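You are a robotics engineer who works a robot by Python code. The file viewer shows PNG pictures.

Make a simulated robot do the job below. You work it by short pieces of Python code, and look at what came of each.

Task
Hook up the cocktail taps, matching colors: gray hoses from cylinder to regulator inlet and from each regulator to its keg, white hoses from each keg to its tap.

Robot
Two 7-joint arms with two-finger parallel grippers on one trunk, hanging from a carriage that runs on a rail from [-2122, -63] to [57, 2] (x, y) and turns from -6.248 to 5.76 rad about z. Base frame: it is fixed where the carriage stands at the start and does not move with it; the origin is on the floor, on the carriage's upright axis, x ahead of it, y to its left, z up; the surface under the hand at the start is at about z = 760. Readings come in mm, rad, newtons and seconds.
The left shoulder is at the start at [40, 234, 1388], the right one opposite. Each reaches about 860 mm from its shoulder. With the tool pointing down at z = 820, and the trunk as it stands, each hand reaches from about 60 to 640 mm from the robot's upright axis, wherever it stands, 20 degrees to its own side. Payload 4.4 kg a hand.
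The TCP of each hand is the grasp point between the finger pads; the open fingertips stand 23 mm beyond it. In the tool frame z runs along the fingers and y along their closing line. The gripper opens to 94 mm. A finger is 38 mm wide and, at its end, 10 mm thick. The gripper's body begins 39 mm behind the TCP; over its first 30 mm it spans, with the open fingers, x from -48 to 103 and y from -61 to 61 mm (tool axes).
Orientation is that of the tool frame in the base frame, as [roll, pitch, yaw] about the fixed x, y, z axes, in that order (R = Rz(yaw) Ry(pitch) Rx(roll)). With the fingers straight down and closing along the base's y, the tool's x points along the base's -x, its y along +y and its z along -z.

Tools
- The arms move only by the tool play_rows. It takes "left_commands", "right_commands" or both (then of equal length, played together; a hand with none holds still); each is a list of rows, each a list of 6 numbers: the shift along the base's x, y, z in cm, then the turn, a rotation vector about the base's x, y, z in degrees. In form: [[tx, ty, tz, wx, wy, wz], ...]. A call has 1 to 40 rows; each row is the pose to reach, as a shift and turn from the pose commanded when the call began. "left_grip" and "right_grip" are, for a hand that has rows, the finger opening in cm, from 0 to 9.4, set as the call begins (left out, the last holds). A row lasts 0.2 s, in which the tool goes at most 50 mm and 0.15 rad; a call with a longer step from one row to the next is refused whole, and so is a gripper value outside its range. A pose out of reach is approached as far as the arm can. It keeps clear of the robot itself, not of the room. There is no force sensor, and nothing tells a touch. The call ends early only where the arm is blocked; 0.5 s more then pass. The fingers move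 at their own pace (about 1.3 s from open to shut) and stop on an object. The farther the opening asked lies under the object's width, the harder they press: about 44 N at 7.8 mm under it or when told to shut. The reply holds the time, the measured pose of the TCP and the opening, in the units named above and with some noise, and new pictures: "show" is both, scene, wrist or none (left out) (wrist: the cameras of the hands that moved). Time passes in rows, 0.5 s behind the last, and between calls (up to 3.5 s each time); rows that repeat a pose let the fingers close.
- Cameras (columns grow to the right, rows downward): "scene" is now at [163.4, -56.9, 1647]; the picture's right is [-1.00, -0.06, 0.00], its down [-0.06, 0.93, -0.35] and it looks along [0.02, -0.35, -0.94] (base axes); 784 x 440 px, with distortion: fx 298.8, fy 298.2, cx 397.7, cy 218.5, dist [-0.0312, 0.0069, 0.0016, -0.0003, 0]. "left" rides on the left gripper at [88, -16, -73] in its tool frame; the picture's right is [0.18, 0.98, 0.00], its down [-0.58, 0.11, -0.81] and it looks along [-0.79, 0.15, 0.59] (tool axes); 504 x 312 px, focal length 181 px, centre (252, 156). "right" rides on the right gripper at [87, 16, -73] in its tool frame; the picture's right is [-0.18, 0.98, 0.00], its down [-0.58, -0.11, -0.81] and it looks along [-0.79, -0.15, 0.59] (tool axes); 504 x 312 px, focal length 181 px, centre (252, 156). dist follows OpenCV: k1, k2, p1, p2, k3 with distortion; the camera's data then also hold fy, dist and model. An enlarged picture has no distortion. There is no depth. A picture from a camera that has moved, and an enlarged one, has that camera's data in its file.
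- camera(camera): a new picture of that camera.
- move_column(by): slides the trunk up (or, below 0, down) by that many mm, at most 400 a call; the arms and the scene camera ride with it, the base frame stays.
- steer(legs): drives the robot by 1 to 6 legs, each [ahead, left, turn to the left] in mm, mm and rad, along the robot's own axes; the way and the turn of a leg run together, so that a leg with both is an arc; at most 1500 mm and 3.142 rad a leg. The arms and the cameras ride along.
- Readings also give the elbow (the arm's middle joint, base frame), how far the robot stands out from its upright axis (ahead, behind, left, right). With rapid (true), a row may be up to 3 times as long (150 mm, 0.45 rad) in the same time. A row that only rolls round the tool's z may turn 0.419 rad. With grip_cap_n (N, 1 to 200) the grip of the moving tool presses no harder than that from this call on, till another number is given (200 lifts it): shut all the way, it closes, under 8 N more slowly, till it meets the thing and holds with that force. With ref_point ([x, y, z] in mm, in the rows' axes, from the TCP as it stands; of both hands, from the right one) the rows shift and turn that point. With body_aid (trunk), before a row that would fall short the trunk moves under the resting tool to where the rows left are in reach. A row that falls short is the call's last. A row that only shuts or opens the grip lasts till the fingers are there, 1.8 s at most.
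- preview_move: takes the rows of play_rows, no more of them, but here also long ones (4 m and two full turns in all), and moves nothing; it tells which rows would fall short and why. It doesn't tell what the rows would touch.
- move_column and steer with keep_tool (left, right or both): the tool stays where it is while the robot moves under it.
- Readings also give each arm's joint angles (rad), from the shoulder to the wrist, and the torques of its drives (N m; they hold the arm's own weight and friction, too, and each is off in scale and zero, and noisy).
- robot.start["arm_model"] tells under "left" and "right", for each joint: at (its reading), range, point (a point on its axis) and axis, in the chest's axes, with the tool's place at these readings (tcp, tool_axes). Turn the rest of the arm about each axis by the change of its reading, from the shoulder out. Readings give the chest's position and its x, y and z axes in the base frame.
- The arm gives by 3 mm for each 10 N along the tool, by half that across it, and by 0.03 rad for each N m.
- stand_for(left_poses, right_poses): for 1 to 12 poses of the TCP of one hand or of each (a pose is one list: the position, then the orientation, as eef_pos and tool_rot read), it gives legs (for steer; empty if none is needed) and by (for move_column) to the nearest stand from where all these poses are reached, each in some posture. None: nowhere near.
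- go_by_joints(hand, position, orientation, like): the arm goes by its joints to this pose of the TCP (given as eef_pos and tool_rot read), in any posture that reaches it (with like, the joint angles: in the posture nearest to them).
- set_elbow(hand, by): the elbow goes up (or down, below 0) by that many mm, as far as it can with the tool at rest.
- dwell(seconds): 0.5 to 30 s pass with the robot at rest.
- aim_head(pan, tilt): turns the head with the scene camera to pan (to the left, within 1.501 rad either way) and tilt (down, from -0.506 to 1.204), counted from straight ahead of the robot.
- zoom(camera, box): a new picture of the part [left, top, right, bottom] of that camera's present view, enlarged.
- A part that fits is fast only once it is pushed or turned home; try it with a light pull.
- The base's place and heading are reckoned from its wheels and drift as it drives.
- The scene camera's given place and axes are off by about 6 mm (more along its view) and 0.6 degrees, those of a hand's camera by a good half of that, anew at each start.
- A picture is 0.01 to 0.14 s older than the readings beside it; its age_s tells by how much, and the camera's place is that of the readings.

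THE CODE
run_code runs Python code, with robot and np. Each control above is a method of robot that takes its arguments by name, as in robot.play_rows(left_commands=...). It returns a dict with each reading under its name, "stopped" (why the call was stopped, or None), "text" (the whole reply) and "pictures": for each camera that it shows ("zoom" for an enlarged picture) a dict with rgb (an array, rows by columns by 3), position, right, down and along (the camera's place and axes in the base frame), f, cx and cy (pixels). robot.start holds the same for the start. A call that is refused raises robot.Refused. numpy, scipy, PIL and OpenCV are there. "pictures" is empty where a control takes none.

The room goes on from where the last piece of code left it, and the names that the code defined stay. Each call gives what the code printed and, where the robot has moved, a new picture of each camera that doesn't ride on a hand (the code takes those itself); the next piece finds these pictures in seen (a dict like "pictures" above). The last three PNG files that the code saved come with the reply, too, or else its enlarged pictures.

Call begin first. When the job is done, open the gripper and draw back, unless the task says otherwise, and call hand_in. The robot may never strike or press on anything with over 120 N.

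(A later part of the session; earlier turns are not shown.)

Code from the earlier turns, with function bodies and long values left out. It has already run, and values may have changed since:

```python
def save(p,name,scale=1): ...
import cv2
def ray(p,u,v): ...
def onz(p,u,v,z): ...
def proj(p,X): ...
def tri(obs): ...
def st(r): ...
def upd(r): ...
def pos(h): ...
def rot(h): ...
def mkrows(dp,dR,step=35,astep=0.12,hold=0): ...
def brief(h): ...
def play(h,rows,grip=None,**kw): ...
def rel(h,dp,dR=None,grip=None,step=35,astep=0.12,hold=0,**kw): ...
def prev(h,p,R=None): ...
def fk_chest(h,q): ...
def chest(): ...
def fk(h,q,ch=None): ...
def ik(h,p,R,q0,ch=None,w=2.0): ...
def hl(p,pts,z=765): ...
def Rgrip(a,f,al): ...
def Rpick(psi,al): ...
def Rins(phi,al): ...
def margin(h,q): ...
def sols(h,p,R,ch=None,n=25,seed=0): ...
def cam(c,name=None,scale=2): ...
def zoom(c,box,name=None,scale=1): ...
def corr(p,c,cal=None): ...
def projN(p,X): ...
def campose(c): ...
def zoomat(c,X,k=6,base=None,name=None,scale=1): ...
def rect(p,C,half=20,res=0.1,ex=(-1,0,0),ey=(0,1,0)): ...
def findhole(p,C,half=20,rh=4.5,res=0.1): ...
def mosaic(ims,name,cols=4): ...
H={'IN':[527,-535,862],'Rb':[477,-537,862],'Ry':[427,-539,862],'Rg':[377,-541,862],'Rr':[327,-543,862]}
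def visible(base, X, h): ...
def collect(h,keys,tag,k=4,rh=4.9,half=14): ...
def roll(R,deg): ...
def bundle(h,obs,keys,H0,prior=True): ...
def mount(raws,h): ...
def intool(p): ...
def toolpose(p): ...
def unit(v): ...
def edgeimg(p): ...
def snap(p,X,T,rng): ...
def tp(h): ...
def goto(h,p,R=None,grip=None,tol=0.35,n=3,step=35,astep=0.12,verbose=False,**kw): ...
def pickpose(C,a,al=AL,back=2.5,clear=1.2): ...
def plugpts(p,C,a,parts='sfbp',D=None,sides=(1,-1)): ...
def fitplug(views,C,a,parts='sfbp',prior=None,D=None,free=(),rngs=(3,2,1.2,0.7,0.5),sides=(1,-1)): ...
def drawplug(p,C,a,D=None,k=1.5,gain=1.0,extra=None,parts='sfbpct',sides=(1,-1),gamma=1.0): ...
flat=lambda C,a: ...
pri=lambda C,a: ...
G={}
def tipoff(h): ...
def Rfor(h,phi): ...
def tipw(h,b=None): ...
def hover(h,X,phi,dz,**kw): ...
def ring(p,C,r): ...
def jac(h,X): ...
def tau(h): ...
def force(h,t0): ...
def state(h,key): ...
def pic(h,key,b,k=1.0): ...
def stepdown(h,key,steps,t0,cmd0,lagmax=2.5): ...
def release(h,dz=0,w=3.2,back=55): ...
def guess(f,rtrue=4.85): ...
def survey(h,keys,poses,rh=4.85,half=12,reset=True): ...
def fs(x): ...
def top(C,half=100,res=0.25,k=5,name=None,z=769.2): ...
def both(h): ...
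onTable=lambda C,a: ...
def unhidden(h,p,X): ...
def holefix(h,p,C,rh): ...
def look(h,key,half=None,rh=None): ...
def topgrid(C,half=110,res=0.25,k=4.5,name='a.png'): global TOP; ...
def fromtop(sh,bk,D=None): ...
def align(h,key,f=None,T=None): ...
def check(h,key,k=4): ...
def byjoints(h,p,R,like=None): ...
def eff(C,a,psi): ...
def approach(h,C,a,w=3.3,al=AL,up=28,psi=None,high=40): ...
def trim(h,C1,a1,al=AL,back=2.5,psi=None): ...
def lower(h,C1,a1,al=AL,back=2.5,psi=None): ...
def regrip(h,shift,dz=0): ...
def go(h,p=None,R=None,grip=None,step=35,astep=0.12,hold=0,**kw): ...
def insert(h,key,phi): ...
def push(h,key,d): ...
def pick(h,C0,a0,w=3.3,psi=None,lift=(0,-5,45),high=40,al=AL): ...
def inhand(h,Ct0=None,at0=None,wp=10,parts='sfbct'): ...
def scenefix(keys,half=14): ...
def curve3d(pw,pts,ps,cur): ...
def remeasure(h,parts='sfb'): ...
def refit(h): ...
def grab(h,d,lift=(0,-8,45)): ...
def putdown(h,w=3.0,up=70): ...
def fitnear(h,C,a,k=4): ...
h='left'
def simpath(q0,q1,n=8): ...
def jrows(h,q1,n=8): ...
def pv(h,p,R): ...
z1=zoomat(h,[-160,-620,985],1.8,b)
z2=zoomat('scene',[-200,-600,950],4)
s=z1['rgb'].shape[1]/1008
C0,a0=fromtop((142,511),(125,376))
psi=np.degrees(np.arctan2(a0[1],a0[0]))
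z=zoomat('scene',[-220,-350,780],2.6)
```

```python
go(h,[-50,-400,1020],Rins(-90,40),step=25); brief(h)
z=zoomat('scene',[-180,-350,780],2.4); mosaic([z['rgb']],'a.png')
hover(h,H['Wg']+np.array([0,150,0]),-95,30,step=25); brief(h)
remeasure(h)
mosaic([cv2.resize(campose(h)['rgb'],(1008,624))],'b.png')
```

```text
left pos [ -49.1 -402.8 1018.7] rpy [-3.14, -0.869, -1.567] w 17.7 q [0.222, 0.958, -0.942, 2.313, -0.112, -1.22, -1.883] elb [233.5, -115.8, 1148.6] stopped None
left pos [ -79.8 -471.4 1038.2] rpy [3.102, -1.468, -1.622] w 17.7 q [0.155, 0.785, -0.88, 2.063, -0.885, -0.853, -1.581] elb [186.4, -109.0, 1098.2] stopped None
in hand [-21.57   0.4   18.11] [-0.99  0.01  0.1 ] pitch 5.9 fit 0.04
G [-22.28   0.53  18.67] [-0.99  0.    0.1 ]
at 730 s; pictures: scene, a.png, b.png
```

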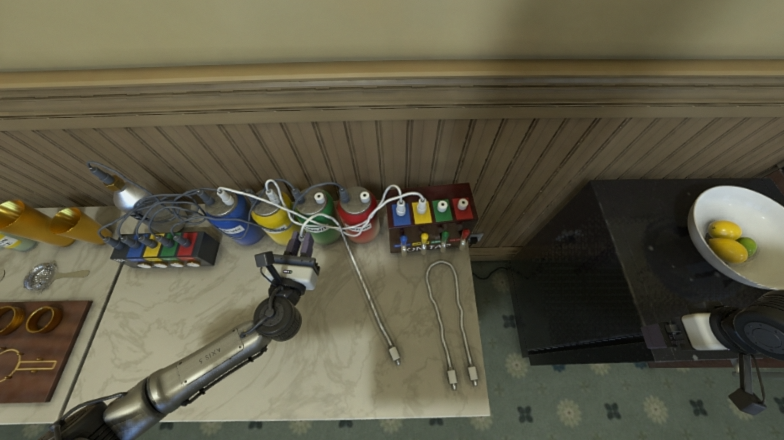

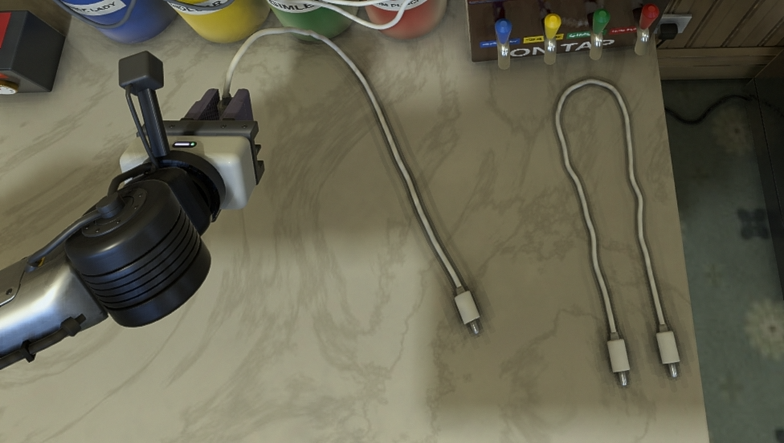

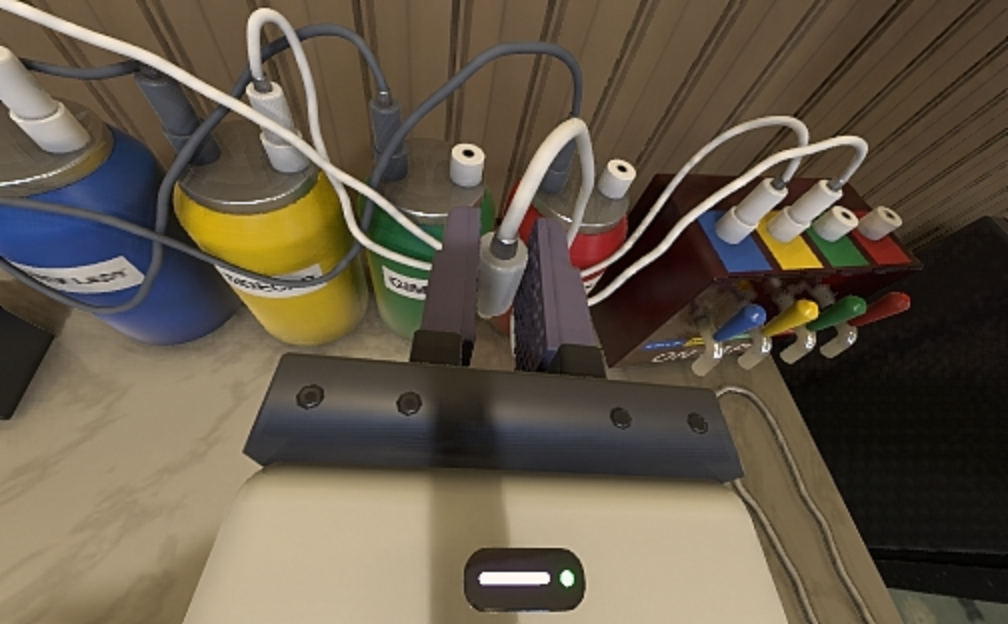

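```python
hover(h,H['Wg']+np.array([15,80,0]),-112,20,step=20); brief(h)
i1=campose(h)['rgb']
hover(h,H['Wg']+np.array([10,30,0]),-112,18,step=15,hold=1); brief(h)
i2=campose(h)['rgb']
mosaic([cv2.resize(i1,(756,468)),cv2.resize(i2,(756,468))],'a.png',2)
z=zoomat('scene',[-130,-600,950],4); mosaic([z['rgb']],'b.png')
```

```text
left pos [ -58.3 -544.5 1027.2] rpy [-3.099, -1.474, -1.997] w 17.7 q [0.291, 0.813, -0.833, 1.801, -0.983, -0.344, -1.358] elb [195.3, -140.1, 1117.1] stopped None
left pos [ -66.5 -595.3 1025.6] rpy [-3.119, -1.468, -1.978] w 17.7 q [0.415, 0.733, -0.866, 1.646, -0.941, -0.281, -1.374] elb [173.0, -183.3, 1116.5] stopped None
at 735 s; pictures: scene, a.png, b.png
```

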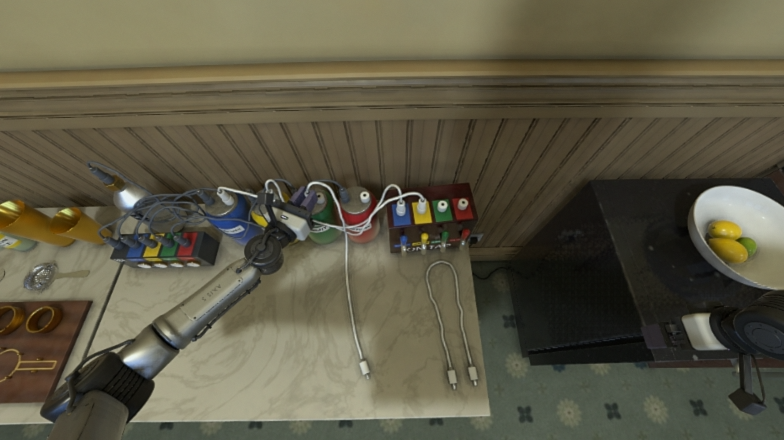

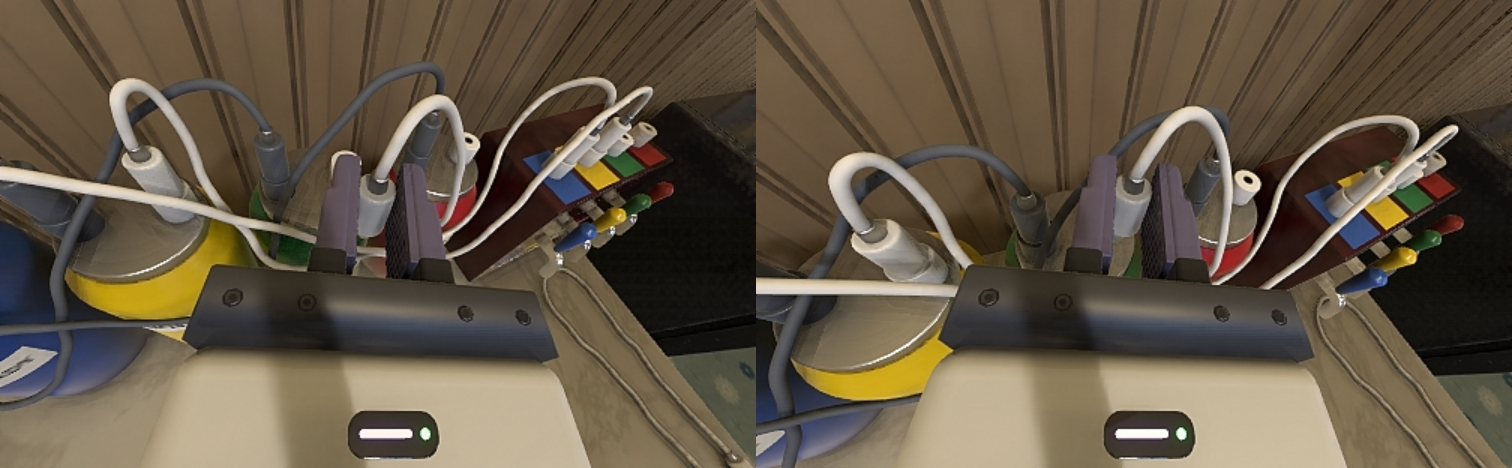

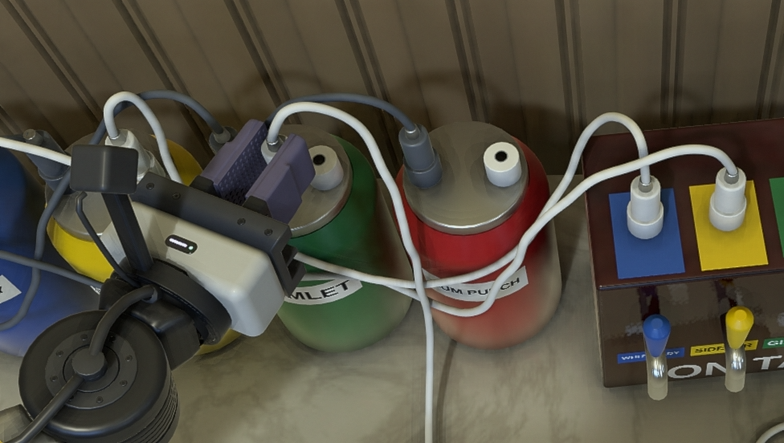

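```python
hover(h,H['Wg'],-105,20,step=12,hold=1); brief(h)
f,T,im=look(h,'Wg'); mosaic([im,campose(h)['rgb']],'a.png')
```

```text
left pos [ -74.7 -622.7 1026.8] rpy [3.12, -1.468, -1.81] w 17.7 q [0.494, 0.668, -0.927, 1.59, -0.836, -0.431, -1.456] elb [153.6, -208.1, 1113.8] stopped None
hole [ -80.58 -637.19  969.16] n 57 score 0.6 fit 0.078 d [ -0.29   0.81 -19.48] axis [  -0.5    0.3 -100. ]
at 736 s; pictures: scene, a.png
```

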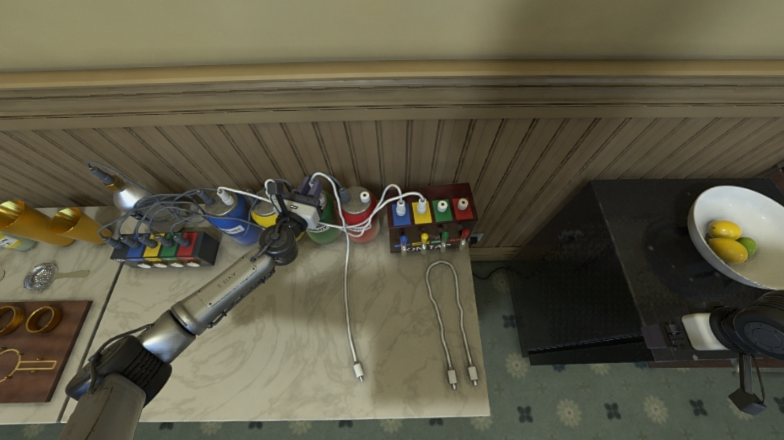

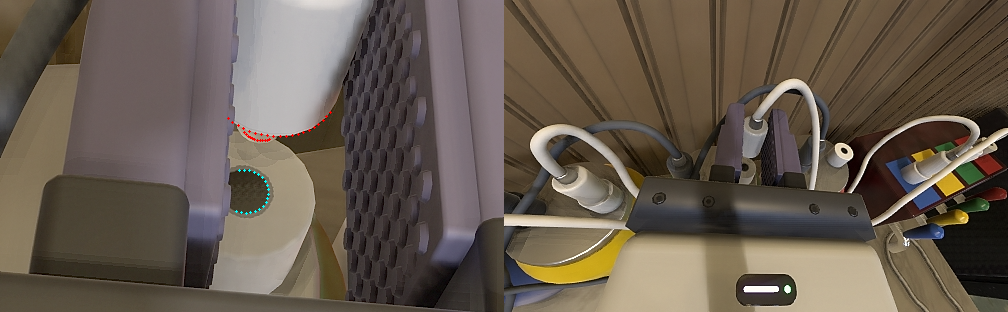

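```python
H['Wg']=np.array([-80.7,-637.6,969.2])
ok,c=insert(h,'Wg',-105); print(ok,c)
```

```text
refit: tip moved [ 0.01  0.04 -0.  ] fit 0.03
hole [ -80.71 -638.02  969.41] n 50 score 0.6 fit 0.06 d [  0.3   -0.56 -20.16] axis [  -0.7    0.3 -100. ]
hole [ -81.32 -636.4   969.11] n 38 score 0.6 fit 0.038 d [  0.43   0.25 -10.88] axis [  -0.9    0.2 -100. ]
hole [ -80.29 -638.51  969.42] n 37 score 0.6 fit 0.035 d [-0.43 -0.13 -5.07] axis [  -0.8    0.3 -100. ]
  cmd -5.0 tip-hole [-0.09 -0.06 -4.48] lag 0.5 F [-1.33 -5.11 -8.03]
  cmd -11.0 tip-hole [ 0.46  0.42 -9.17] lag 1.8 F [ -1.34  -5.59 -11.62]
  cmd -19.5 tip-hole [  0.61   0.34 -13.83] lag 5.7 F [  0.76  -3.52 -15.11]
  cmd -22.5 tip-hole [  0.23  -0.51 -13.7 ] lag 8.8 F [  0.5  -10.04 -28.49]
  cmd -12.0 tip-hole [  0.    -0.05 -13.7 ] lag -1.7 F [-1.03 -3.38 -2.19]
  cmd -20.0 tip-hole [  0.39   0.   -14.33] lag 5.6 F [  0.47  -4.84 -17.81]
  cmd -14.2 tip-hole [  0.32  -0.22 -13.73] lag 0.4 F [-0.24 -2.95 -3.91]
seat -13.8 holds
True -14.165444350606286
at 747 s; pictures: scene, a.png
```

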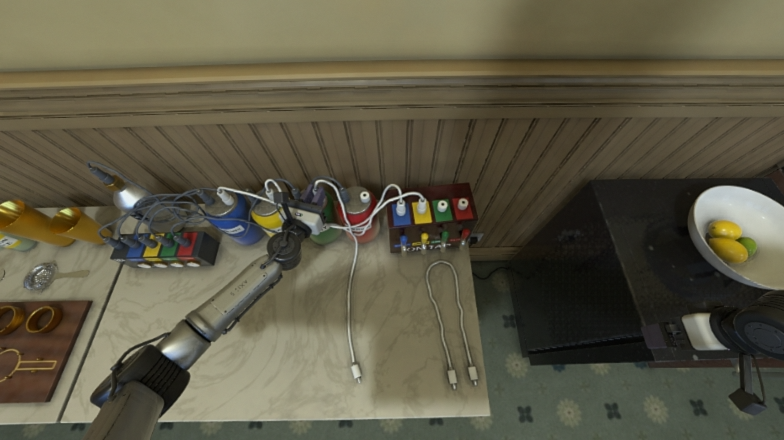

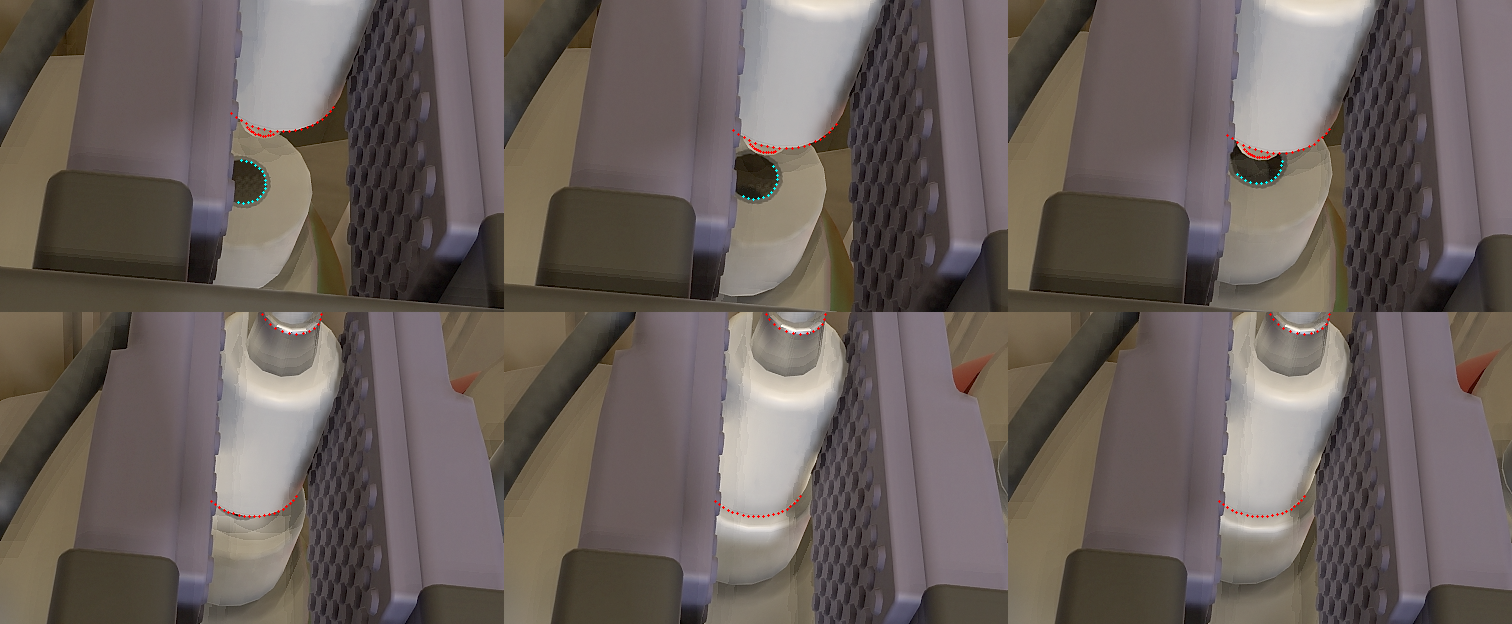

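```python
release(h,w=3.0); brief(h)
im=check(h,'Wg'); mosaic([im,campose(h)['rgb']],'a.png')
rel(h,[10,90,25],step=25); go(h,[-40,-380,1020],Rins(-90,40)); brief(h)
topgrid([-190,-230],name='b.png')
```

```text
left pos [ -63.3 -568.8 1002.1] rpy [3.111, -1.473, -1.802] w 30.5 q [0.318, 0.71, -0.846, 1.689, -0.99, -0.44, -1.377] elb [167.8, -157.3, 1098.8] stopped None
left pos [ -38.6 -377.7 1020.1] rpy [-3.14, -0.868, -1.579] w 30.5 q [0.194, 1.033, -0.984, 2.365, -0.159, -1.204, -1.817] elb [247.0, -102.2, 1166.9] stopped None
at 752 s; pictures: scene, a.png, b.png
```

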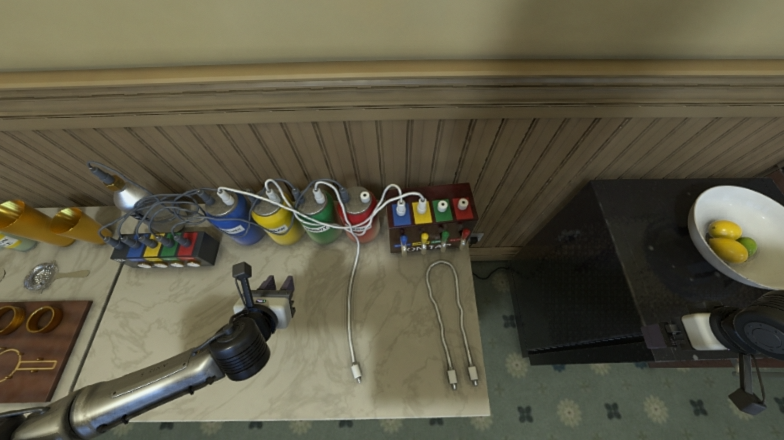

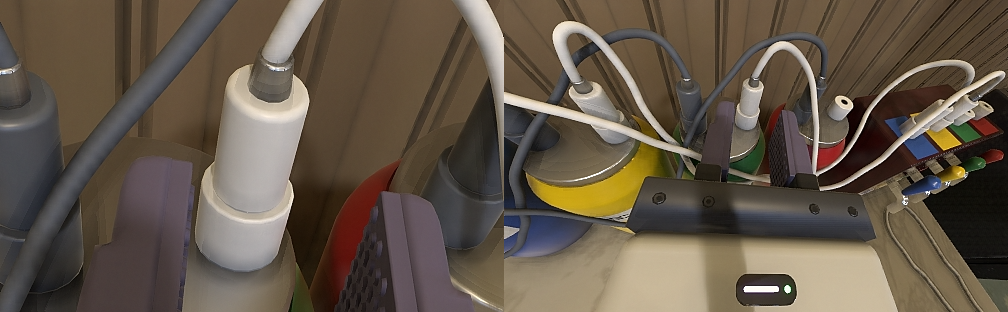

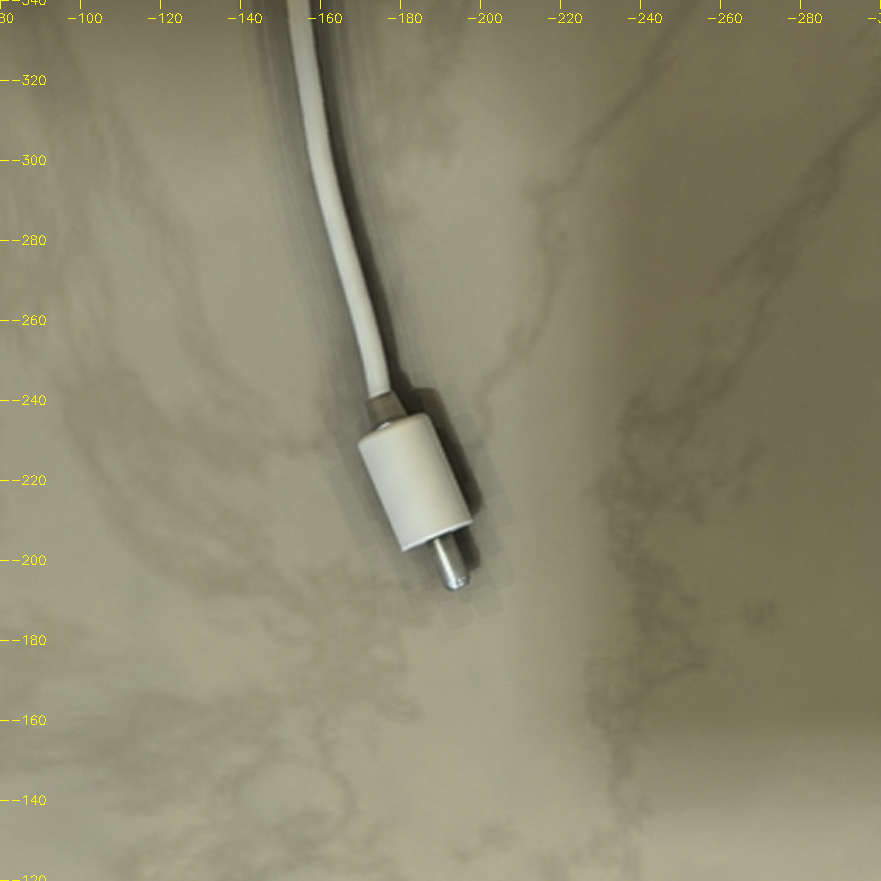

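```python
C0,a0=fromtop((437,536),(380,396))
psi=np.degrees(np.arctan2(a0[1],a0[0])); print(psi)
go(h,[-130,-260,990],Rins(-80,70)); 
go(h,[C0[0]-20*a0[0],C0[1]-20*a0[1],910],Rpick(psi,6),grip=3.1); brief(h)
pick(h,C0,a0,w=3.1,lift=(0,-12,45)); print(G)
```

```text
top [-189.25 -206.    769.2 ] -> [-189.63 -205.62  769.2 ] [-0.39  0.92 -0.  ] 0.16
113.10255095233666
left pos [-180.1 -224.9  911.7] rpy [3.141, 0.112, -1.165] w 30.5 q [0.054, 0.539, -0.969, 2.196, 0.461, -1.763, -1.63] elb [109.4, -80.1, 1042.1] stopped None
seen [-189.01 -206.45  770.5 ] [-0.39  0.92  0.  ] 0.027 guess off [ 0.62 -0.83  1.3 ]
low [-190.24 -205.46  769.93] [-0.39  0.92  0.01] 0.025 in tool [-20.94   0.12  19.89] z 787.1
  trim [ 0.64 -0.59 -0.92]
w 17.4
in hand [-22.4    0.61  20.28] [-1.   0.   0.1] pitch 5.7 fit 0.024
in hand [-22.26   0.59  20.22] [-0.99  0.    0.1 ] pitch 5.9 fit 0.026
{'left': (array([-22.3 ,   0.59,  20.24]), array([-0.99,  0.  ,  0.1 ]))}
at 762 s; pictures: scene, a.png
```

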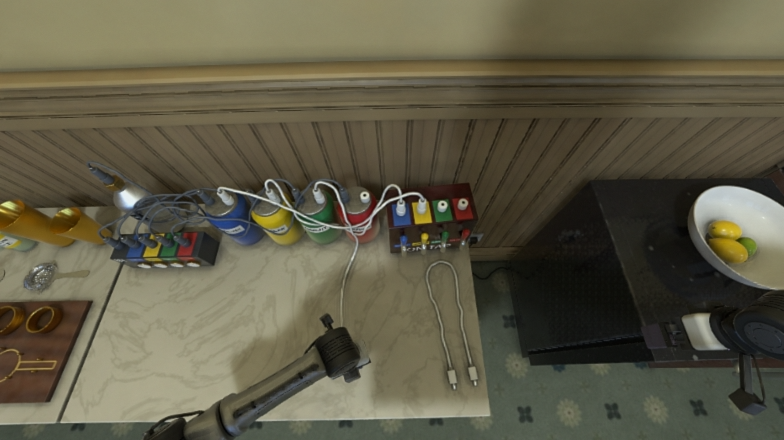

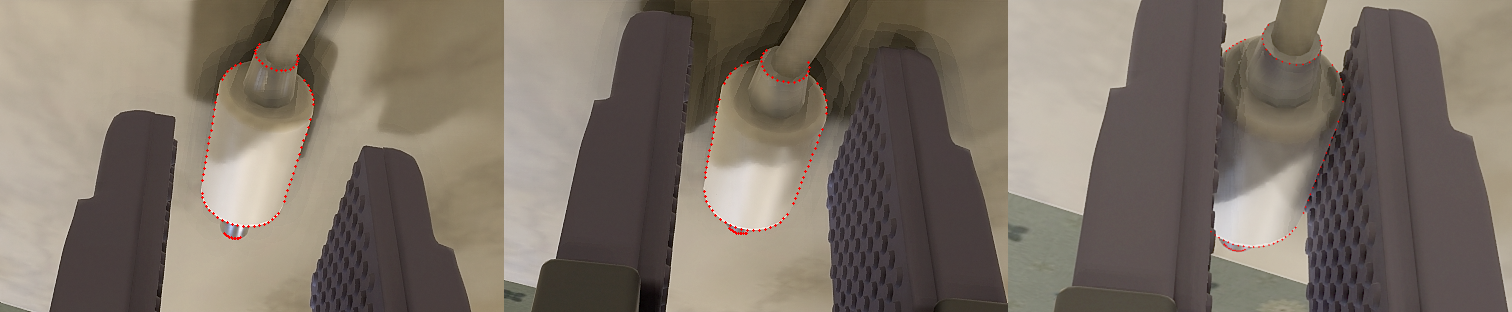

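```python
go(h,[-260,-280,940],None,step=25); brief(h)
go(h,[-330,-350,1040],Rins(-75,45),step=25); brief(h)
i1=campose(h)['rgb']
hover(h,H['Tg']+np.array([25,170,0]),-85,70,step=25); brief(h)
remeasure(h)
mosaic([cv2.resize(i1,(756,468)),cv2.resize(campose(h)['rgb'],(756,468))],'a.png',2)
```

```text
left pos [-258.9 -278.   940.3] rpy [3.14, 0.113, -1.167] w 17.4 q [0.223, 0.302, -1.0, 2.058, 0.489, -1.906, -1.593] elb [27.7, -142.9, 1019.9] stopped None
left pos [-331.  -352.3 1039.2] rpy [-3.134, -0.788, -1.313] w 17.4 q [1.141, 0.038, -1.936, 2.042, 0.438, -2.011, -0.874] elb [-73.3, -383.6, 1208.0] stopped None
left pos [-385.7 -425.8 1077.7] rpy [-3.112, -1.465, -1.518] w 17.4 q [1.529, -0.372, -2.424, 1.791, 0.414, -2.009, -0.567] elb [-215.4, -386.9, 1332.5] stopped None
in hand [-19.21  -0.61  15.88] [-0.99 -0.    0.1 ] pitch 5.8 fit 0.068
G [-21.31   0.06  18.5 ] [-0.99  0.    0.1 ]
at 767 s; pictures: scene, a.png
```

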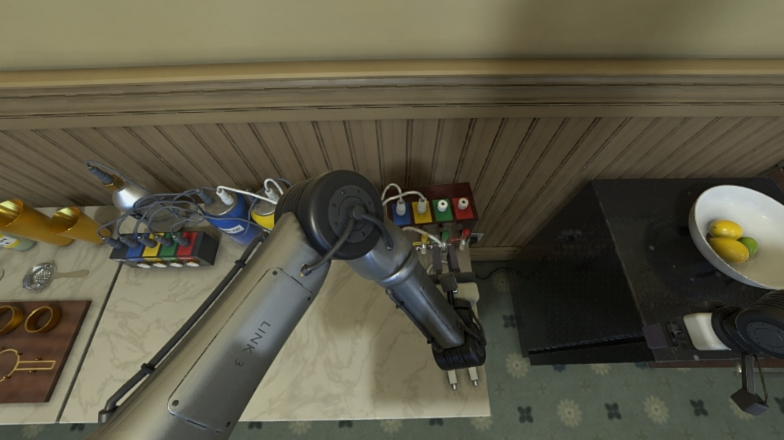

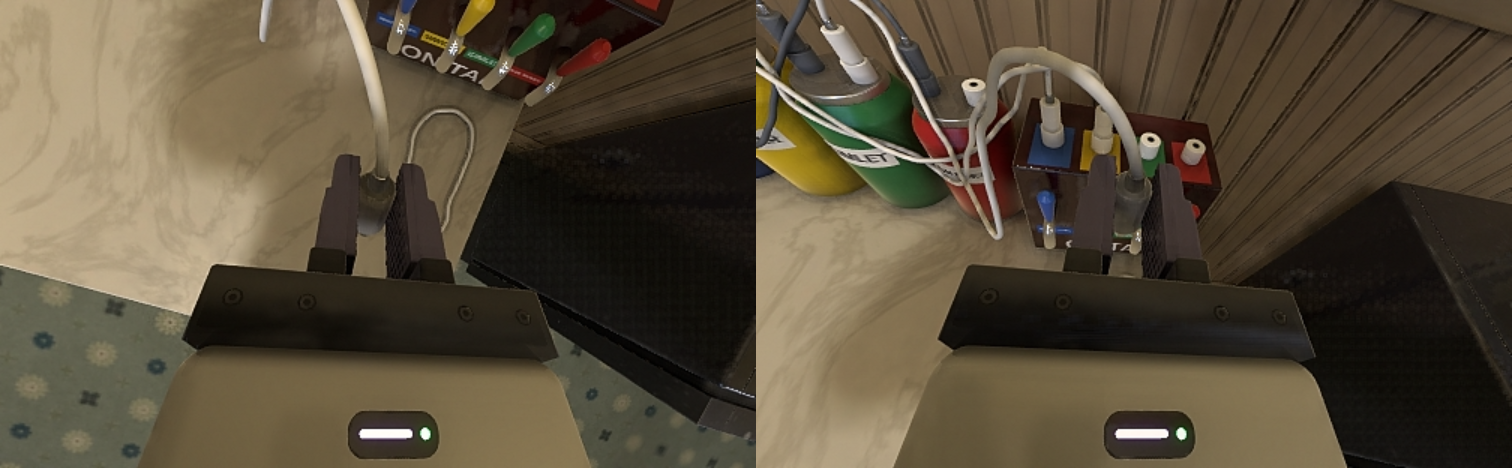

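```python
G[h]=(np.array([-22.3,0.59,20.1]),unit(np.array([-0.995,0,0.1])))
hover(h,H['Tg']+np.array([15,130,0]),-92,65,step=25); brief(h)
upd(robot.set_elbow(hand='left',by=-210)); brief(h)
A=inhand(h,G[h][0],None,wp=30,parts='sfb')
mosaic([cv2.resize(A[2],(756,468)),cv2.resize(campose(h)['rgb'],(756,468))],'a.png',2)
```

```text
left pos [-390.7 -466.5 1071.5] rpy [-3.124, -1.476, -1.621] w 17.4 q [1.511, -0.29, -2.421, 1.73, 0.218, -1.859, -0.672] elb [-181.8, -397.2, 1326.4] stopped None
left pos [-390.4 -467.3 1070.7] rpy [-3.113, -1.474, -1.633] w 17.4 q [0.812, 0.08, -1.663, 1.719, -0.674, -1.639, -1.548] elb [-60.7, -318.8, 1115.5] stopped None
in hand [-22.21   0.67  20.03] [-0.99  0.    0.1 ] pitch 5.8 fit 0.068
at 770 s; pictures: scene, a.png
```

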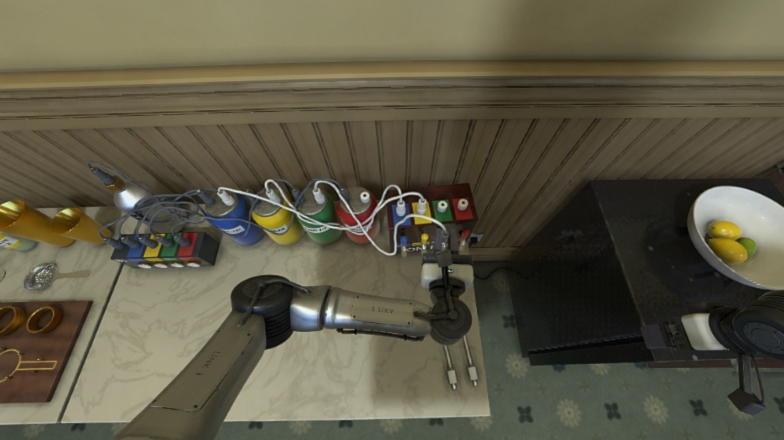

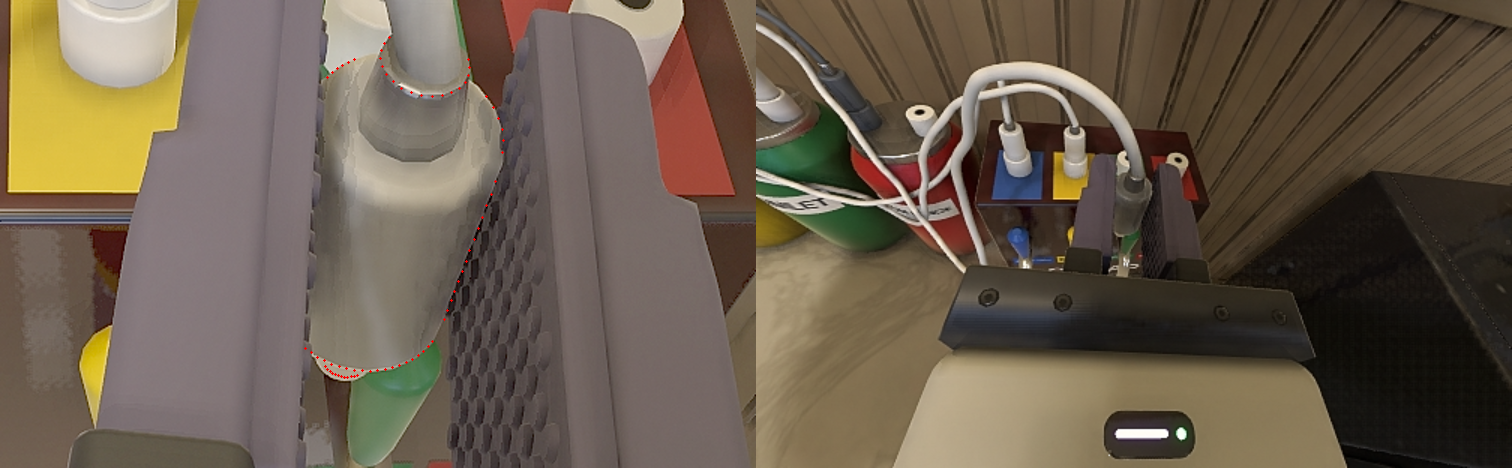

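```python
hover(h,[-335,-500,968.6],-88,80,step=20)
hover(h,[-335,-560,968.6],-85,80,step=15); brief(h)
i1=campose(h)['rgb']; z=zoomat('scene',[-300,-560,930],4); j1=z['rgb']
hover(h,[-405,-570,968.6],-85,65,step=15); brief(h)
z=zoomat('scene',[-300,-560,930],4)
mosaic([cv2.resize(i1,(756,468)),cv2.resize(campose(h)['rgb'],(756,468))],'a.png',2); mosaic([j1,z['rgb']],'b.png',2)
```

```text
left pos [-336.4 -542.3 1086.8] rpy [3.134, -1.47, -1.476] w 17.4 q [0.867, 0.162, -1.55, 1.662, -0.599, -1.576, -1.539] elb [-28.4, -330.6, 1133.8] stopped None
left pos [-406.2 -554.2 1072.4] rpy [3.134, -1.47, -1.476] w 17.4 q [0.859, -0.033, -1.548, 1.405, -0.613, -1.527, -1.504] elb [-103.2, -328.0, 1134.8] stopped None
at 774 s; pictures: scene, a.png, b.png
```

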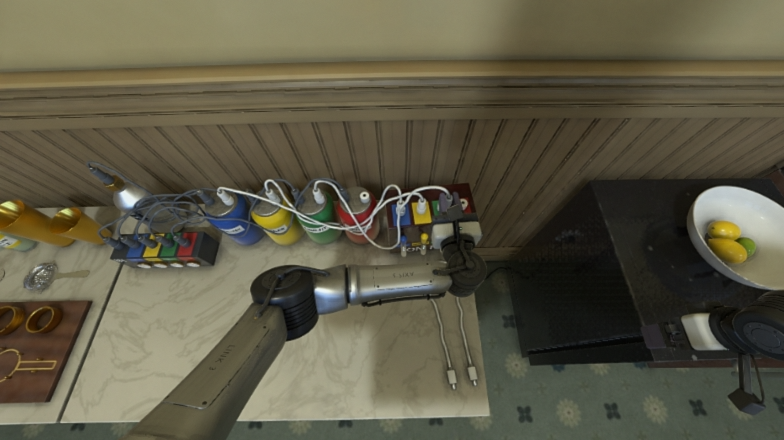

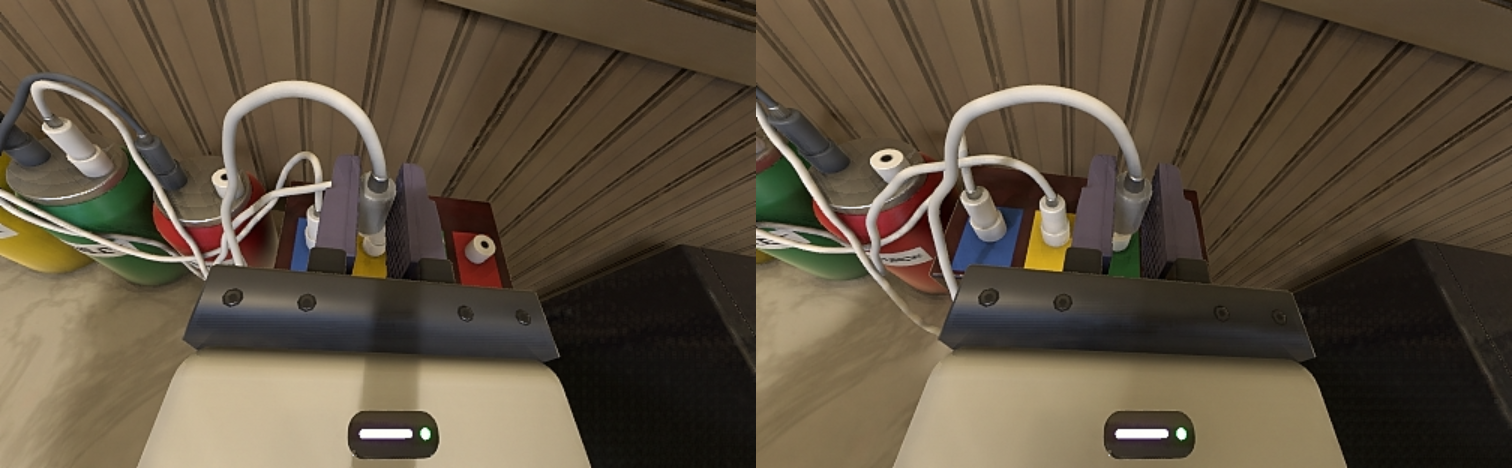

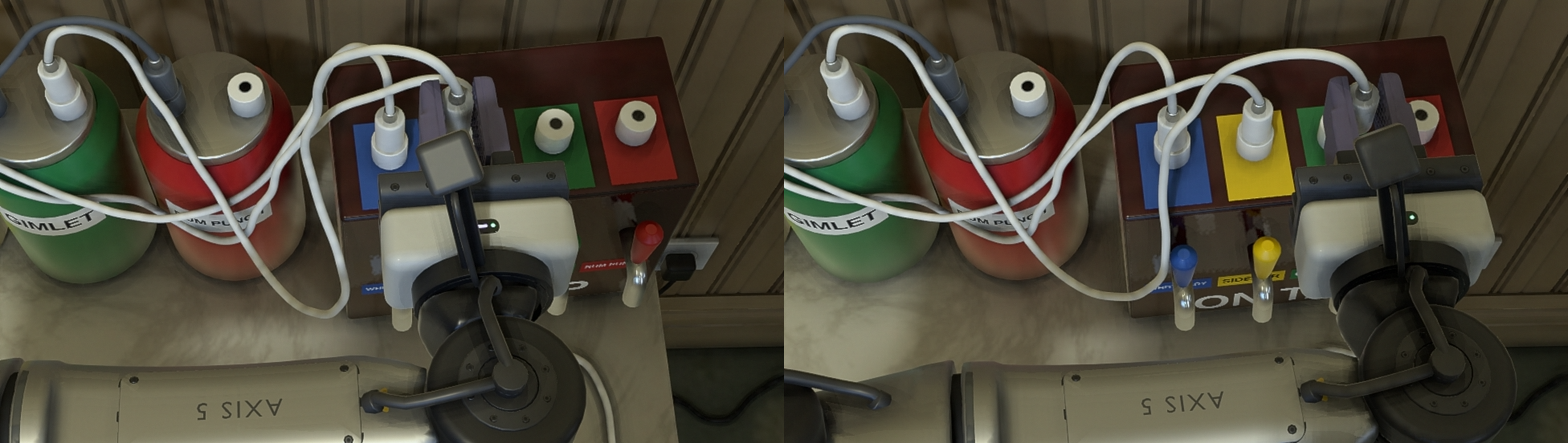

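```python
hover(h,H['Tg'],-88,45,step=12)
hover(h,H['Tg'],-90,22,step=12,hold=1); brief(h)
f,T,im=look(h,'Tg'); mosaic([im,campose(h)['rgb']],'a.png')
z=zoomat('scene',[-300,-560,930],4); mosaic([z['rgb']],'b.png')
```

```text
left pos [-409.1 -595.7 1028.5] rpy [-3.118, -1.47, -1.593] w 17.4 q [0.86, -0.061, -1.571, 1.176, -0.639, -1.292, -1.379] elb [-112.7, -328.3, 1132.5] stopped None
hole [-408.72 -615.08  969.06] n 51 score 0.59 fit 0.069 d [ -0.29  -1.05 -22.18] axis [   0.2   -0.1 -100. ]
at 776 s; pictures: scene, a.png, b.png
```

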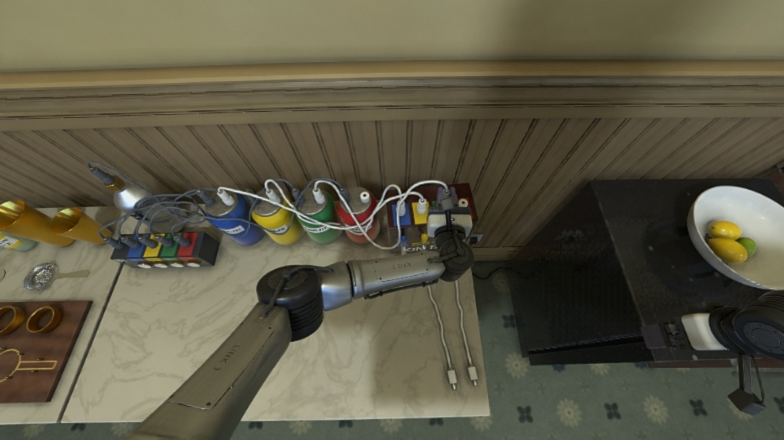

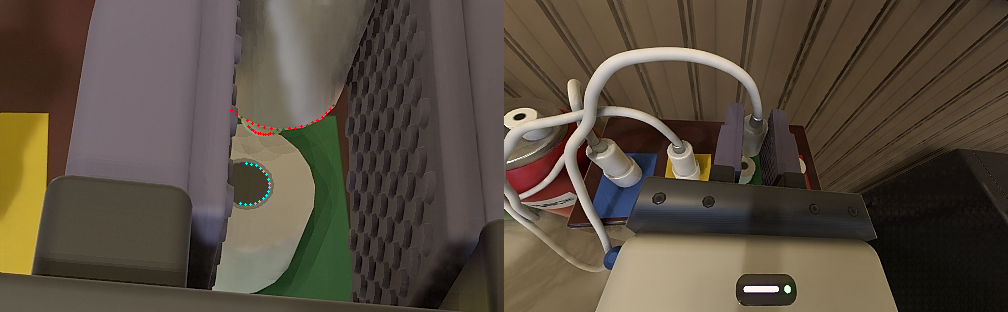

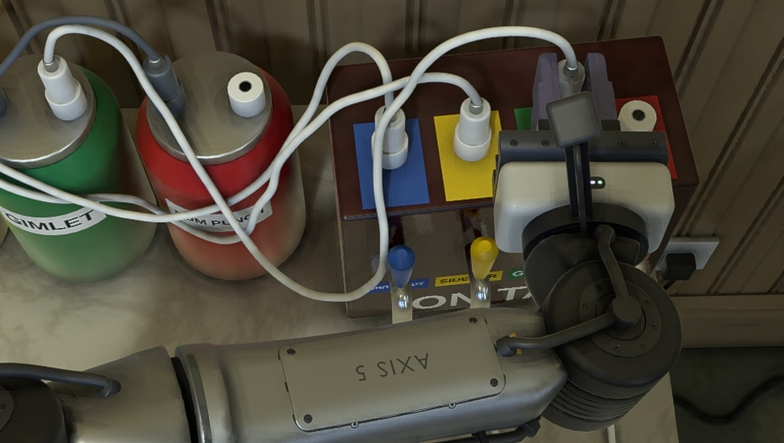

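```python
ok,c=insert(h,'Tg',-90); print(ok,c)
z=zoomat('scene',[-300,-560,930],4); mosaic([z['rgb']],'b.png')
```

```text
refit: tip moved [-0.09  0.1  -0.13] fit 0.04
hole [-408.12 -614.39  968.42] n 56 score 0.57 fit 0.086 d [ -0.95   0.07 -19.95] axis [  -0.     0.1 -100. ]
hole [-408.25 -613.53  969.2 ] n 51 score 0.59 fit 0.042 d [ -0.23   1.85 -10.93] axis [   0.1    0.2 -100. ]
hole [-409.59 -614.08  968.95] n 29 score 0.59 fit 0.041 d [-0.21 -1.61 -4.8 ] axis [  -0.1    0.  -100. ]
hole [-408.38 -615.13  968.33] n 36 score 0.59 fit 0.037 d [-0.24 -0.1  -6.06] axis [  -0.1    0.1 -100. ]
  cmd -5.0 tip-hole [-1.24  0.91 -4.6 ] lag 0.4 F [ 0.29 -0.7  -4.31]
  cmd -11.0 tip-hole [ 0.12  0.57 -7.71] lag 3.3 F [-0.12 -1.48 -8.8 ]
  cmd -19.5 tip-hole [ -0.52   0.86 -13.45] lag 6.1 F [ -0.72  -3.65 -18.89]
  cmd -22.5 tip-hole [ -0.85   0.36 -14.44] lag 8.1 F [ -3.94  -6.09 -26.84]
  cmd -12.1 tip-hole [ -0.71   0.34 -13.73] lag -1.6 F [3.27 2.64 3.71]
  cmd -20.1 tip-hole [ -0.8    0.4  -13.66] lag 6.5 F [ -2.58  -4.03 -19.25]
  cmd -14.3 tip-hole [ -0.09   0.6  -14.57] lag -0.2 F [-2.39 -3.19 -7.21]
seat -13.9 holds
True -14.347017945576646
at 787 s; pictures: scene, a.png, b.png
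```

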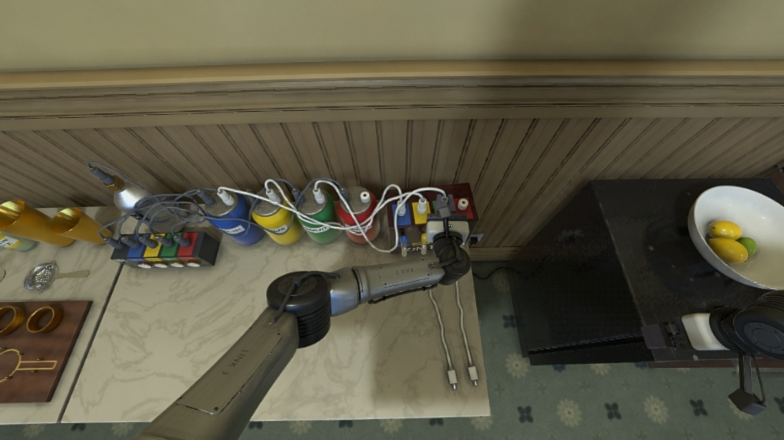

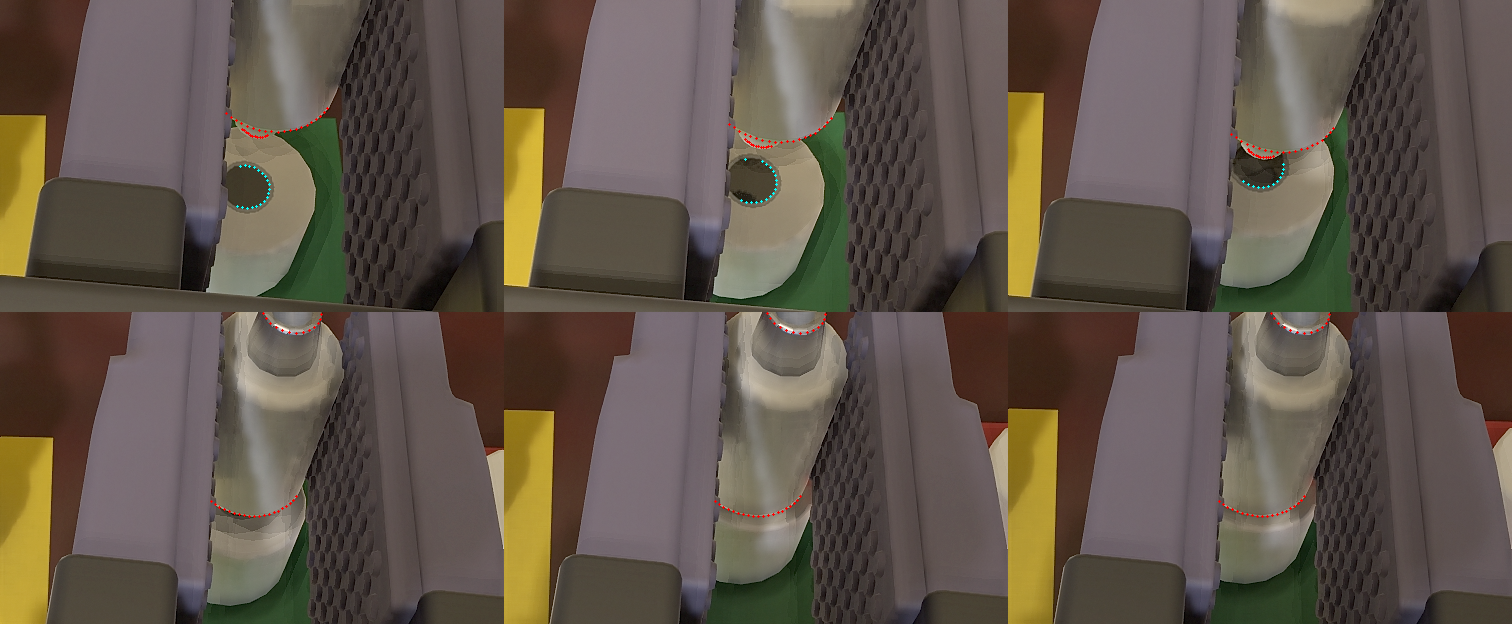

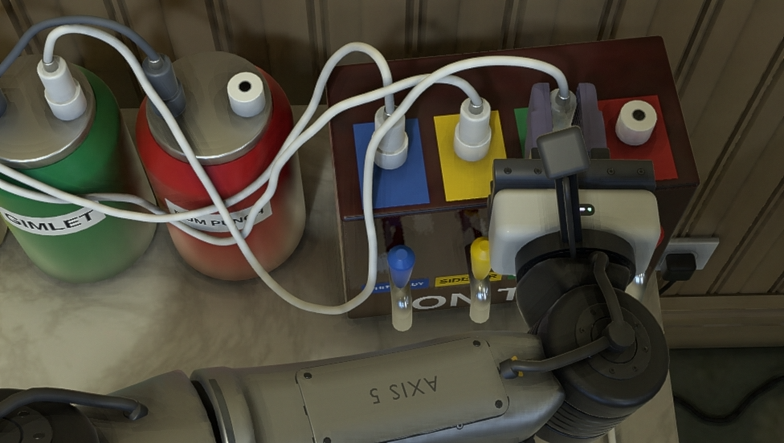

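```python
release(h,w=3.0); brief(h)
im=check(h,'Tg'); mosaic([im,campose(h)['rgb']],'a.png')
rel(h,[0,70,30],step=25); go(h,[-250,-400,1020],Rins(-95,20)); brief(h)
z=zoomat('scene',[-300,-560,930],4); mosaic([z['rgb']],'c.png')
topgrid([-440,-200],name='b.png')
```

```text
left pos [-407.8 -543.9 1003.5] rpy [-3.137, -1.464, -1.576] w 30.7 q [0.787, -0.031, -1.62, 1.286, -0.688, -1.393, -1.374] elb [-101.8, -312.0, 1112.7] stopped None
left pos [-248.9 -395.5 1023. ] rpy [3.116, -1.228, -1.639] w 30.7 q [0.707, 0.49, -1.705, 2.126, -0.592, -1.587, -1.532] elb [89.5, -268.0, 1109.6] stopped None
at 792 s; pictures: scene, a.png, c.png, b.png
```

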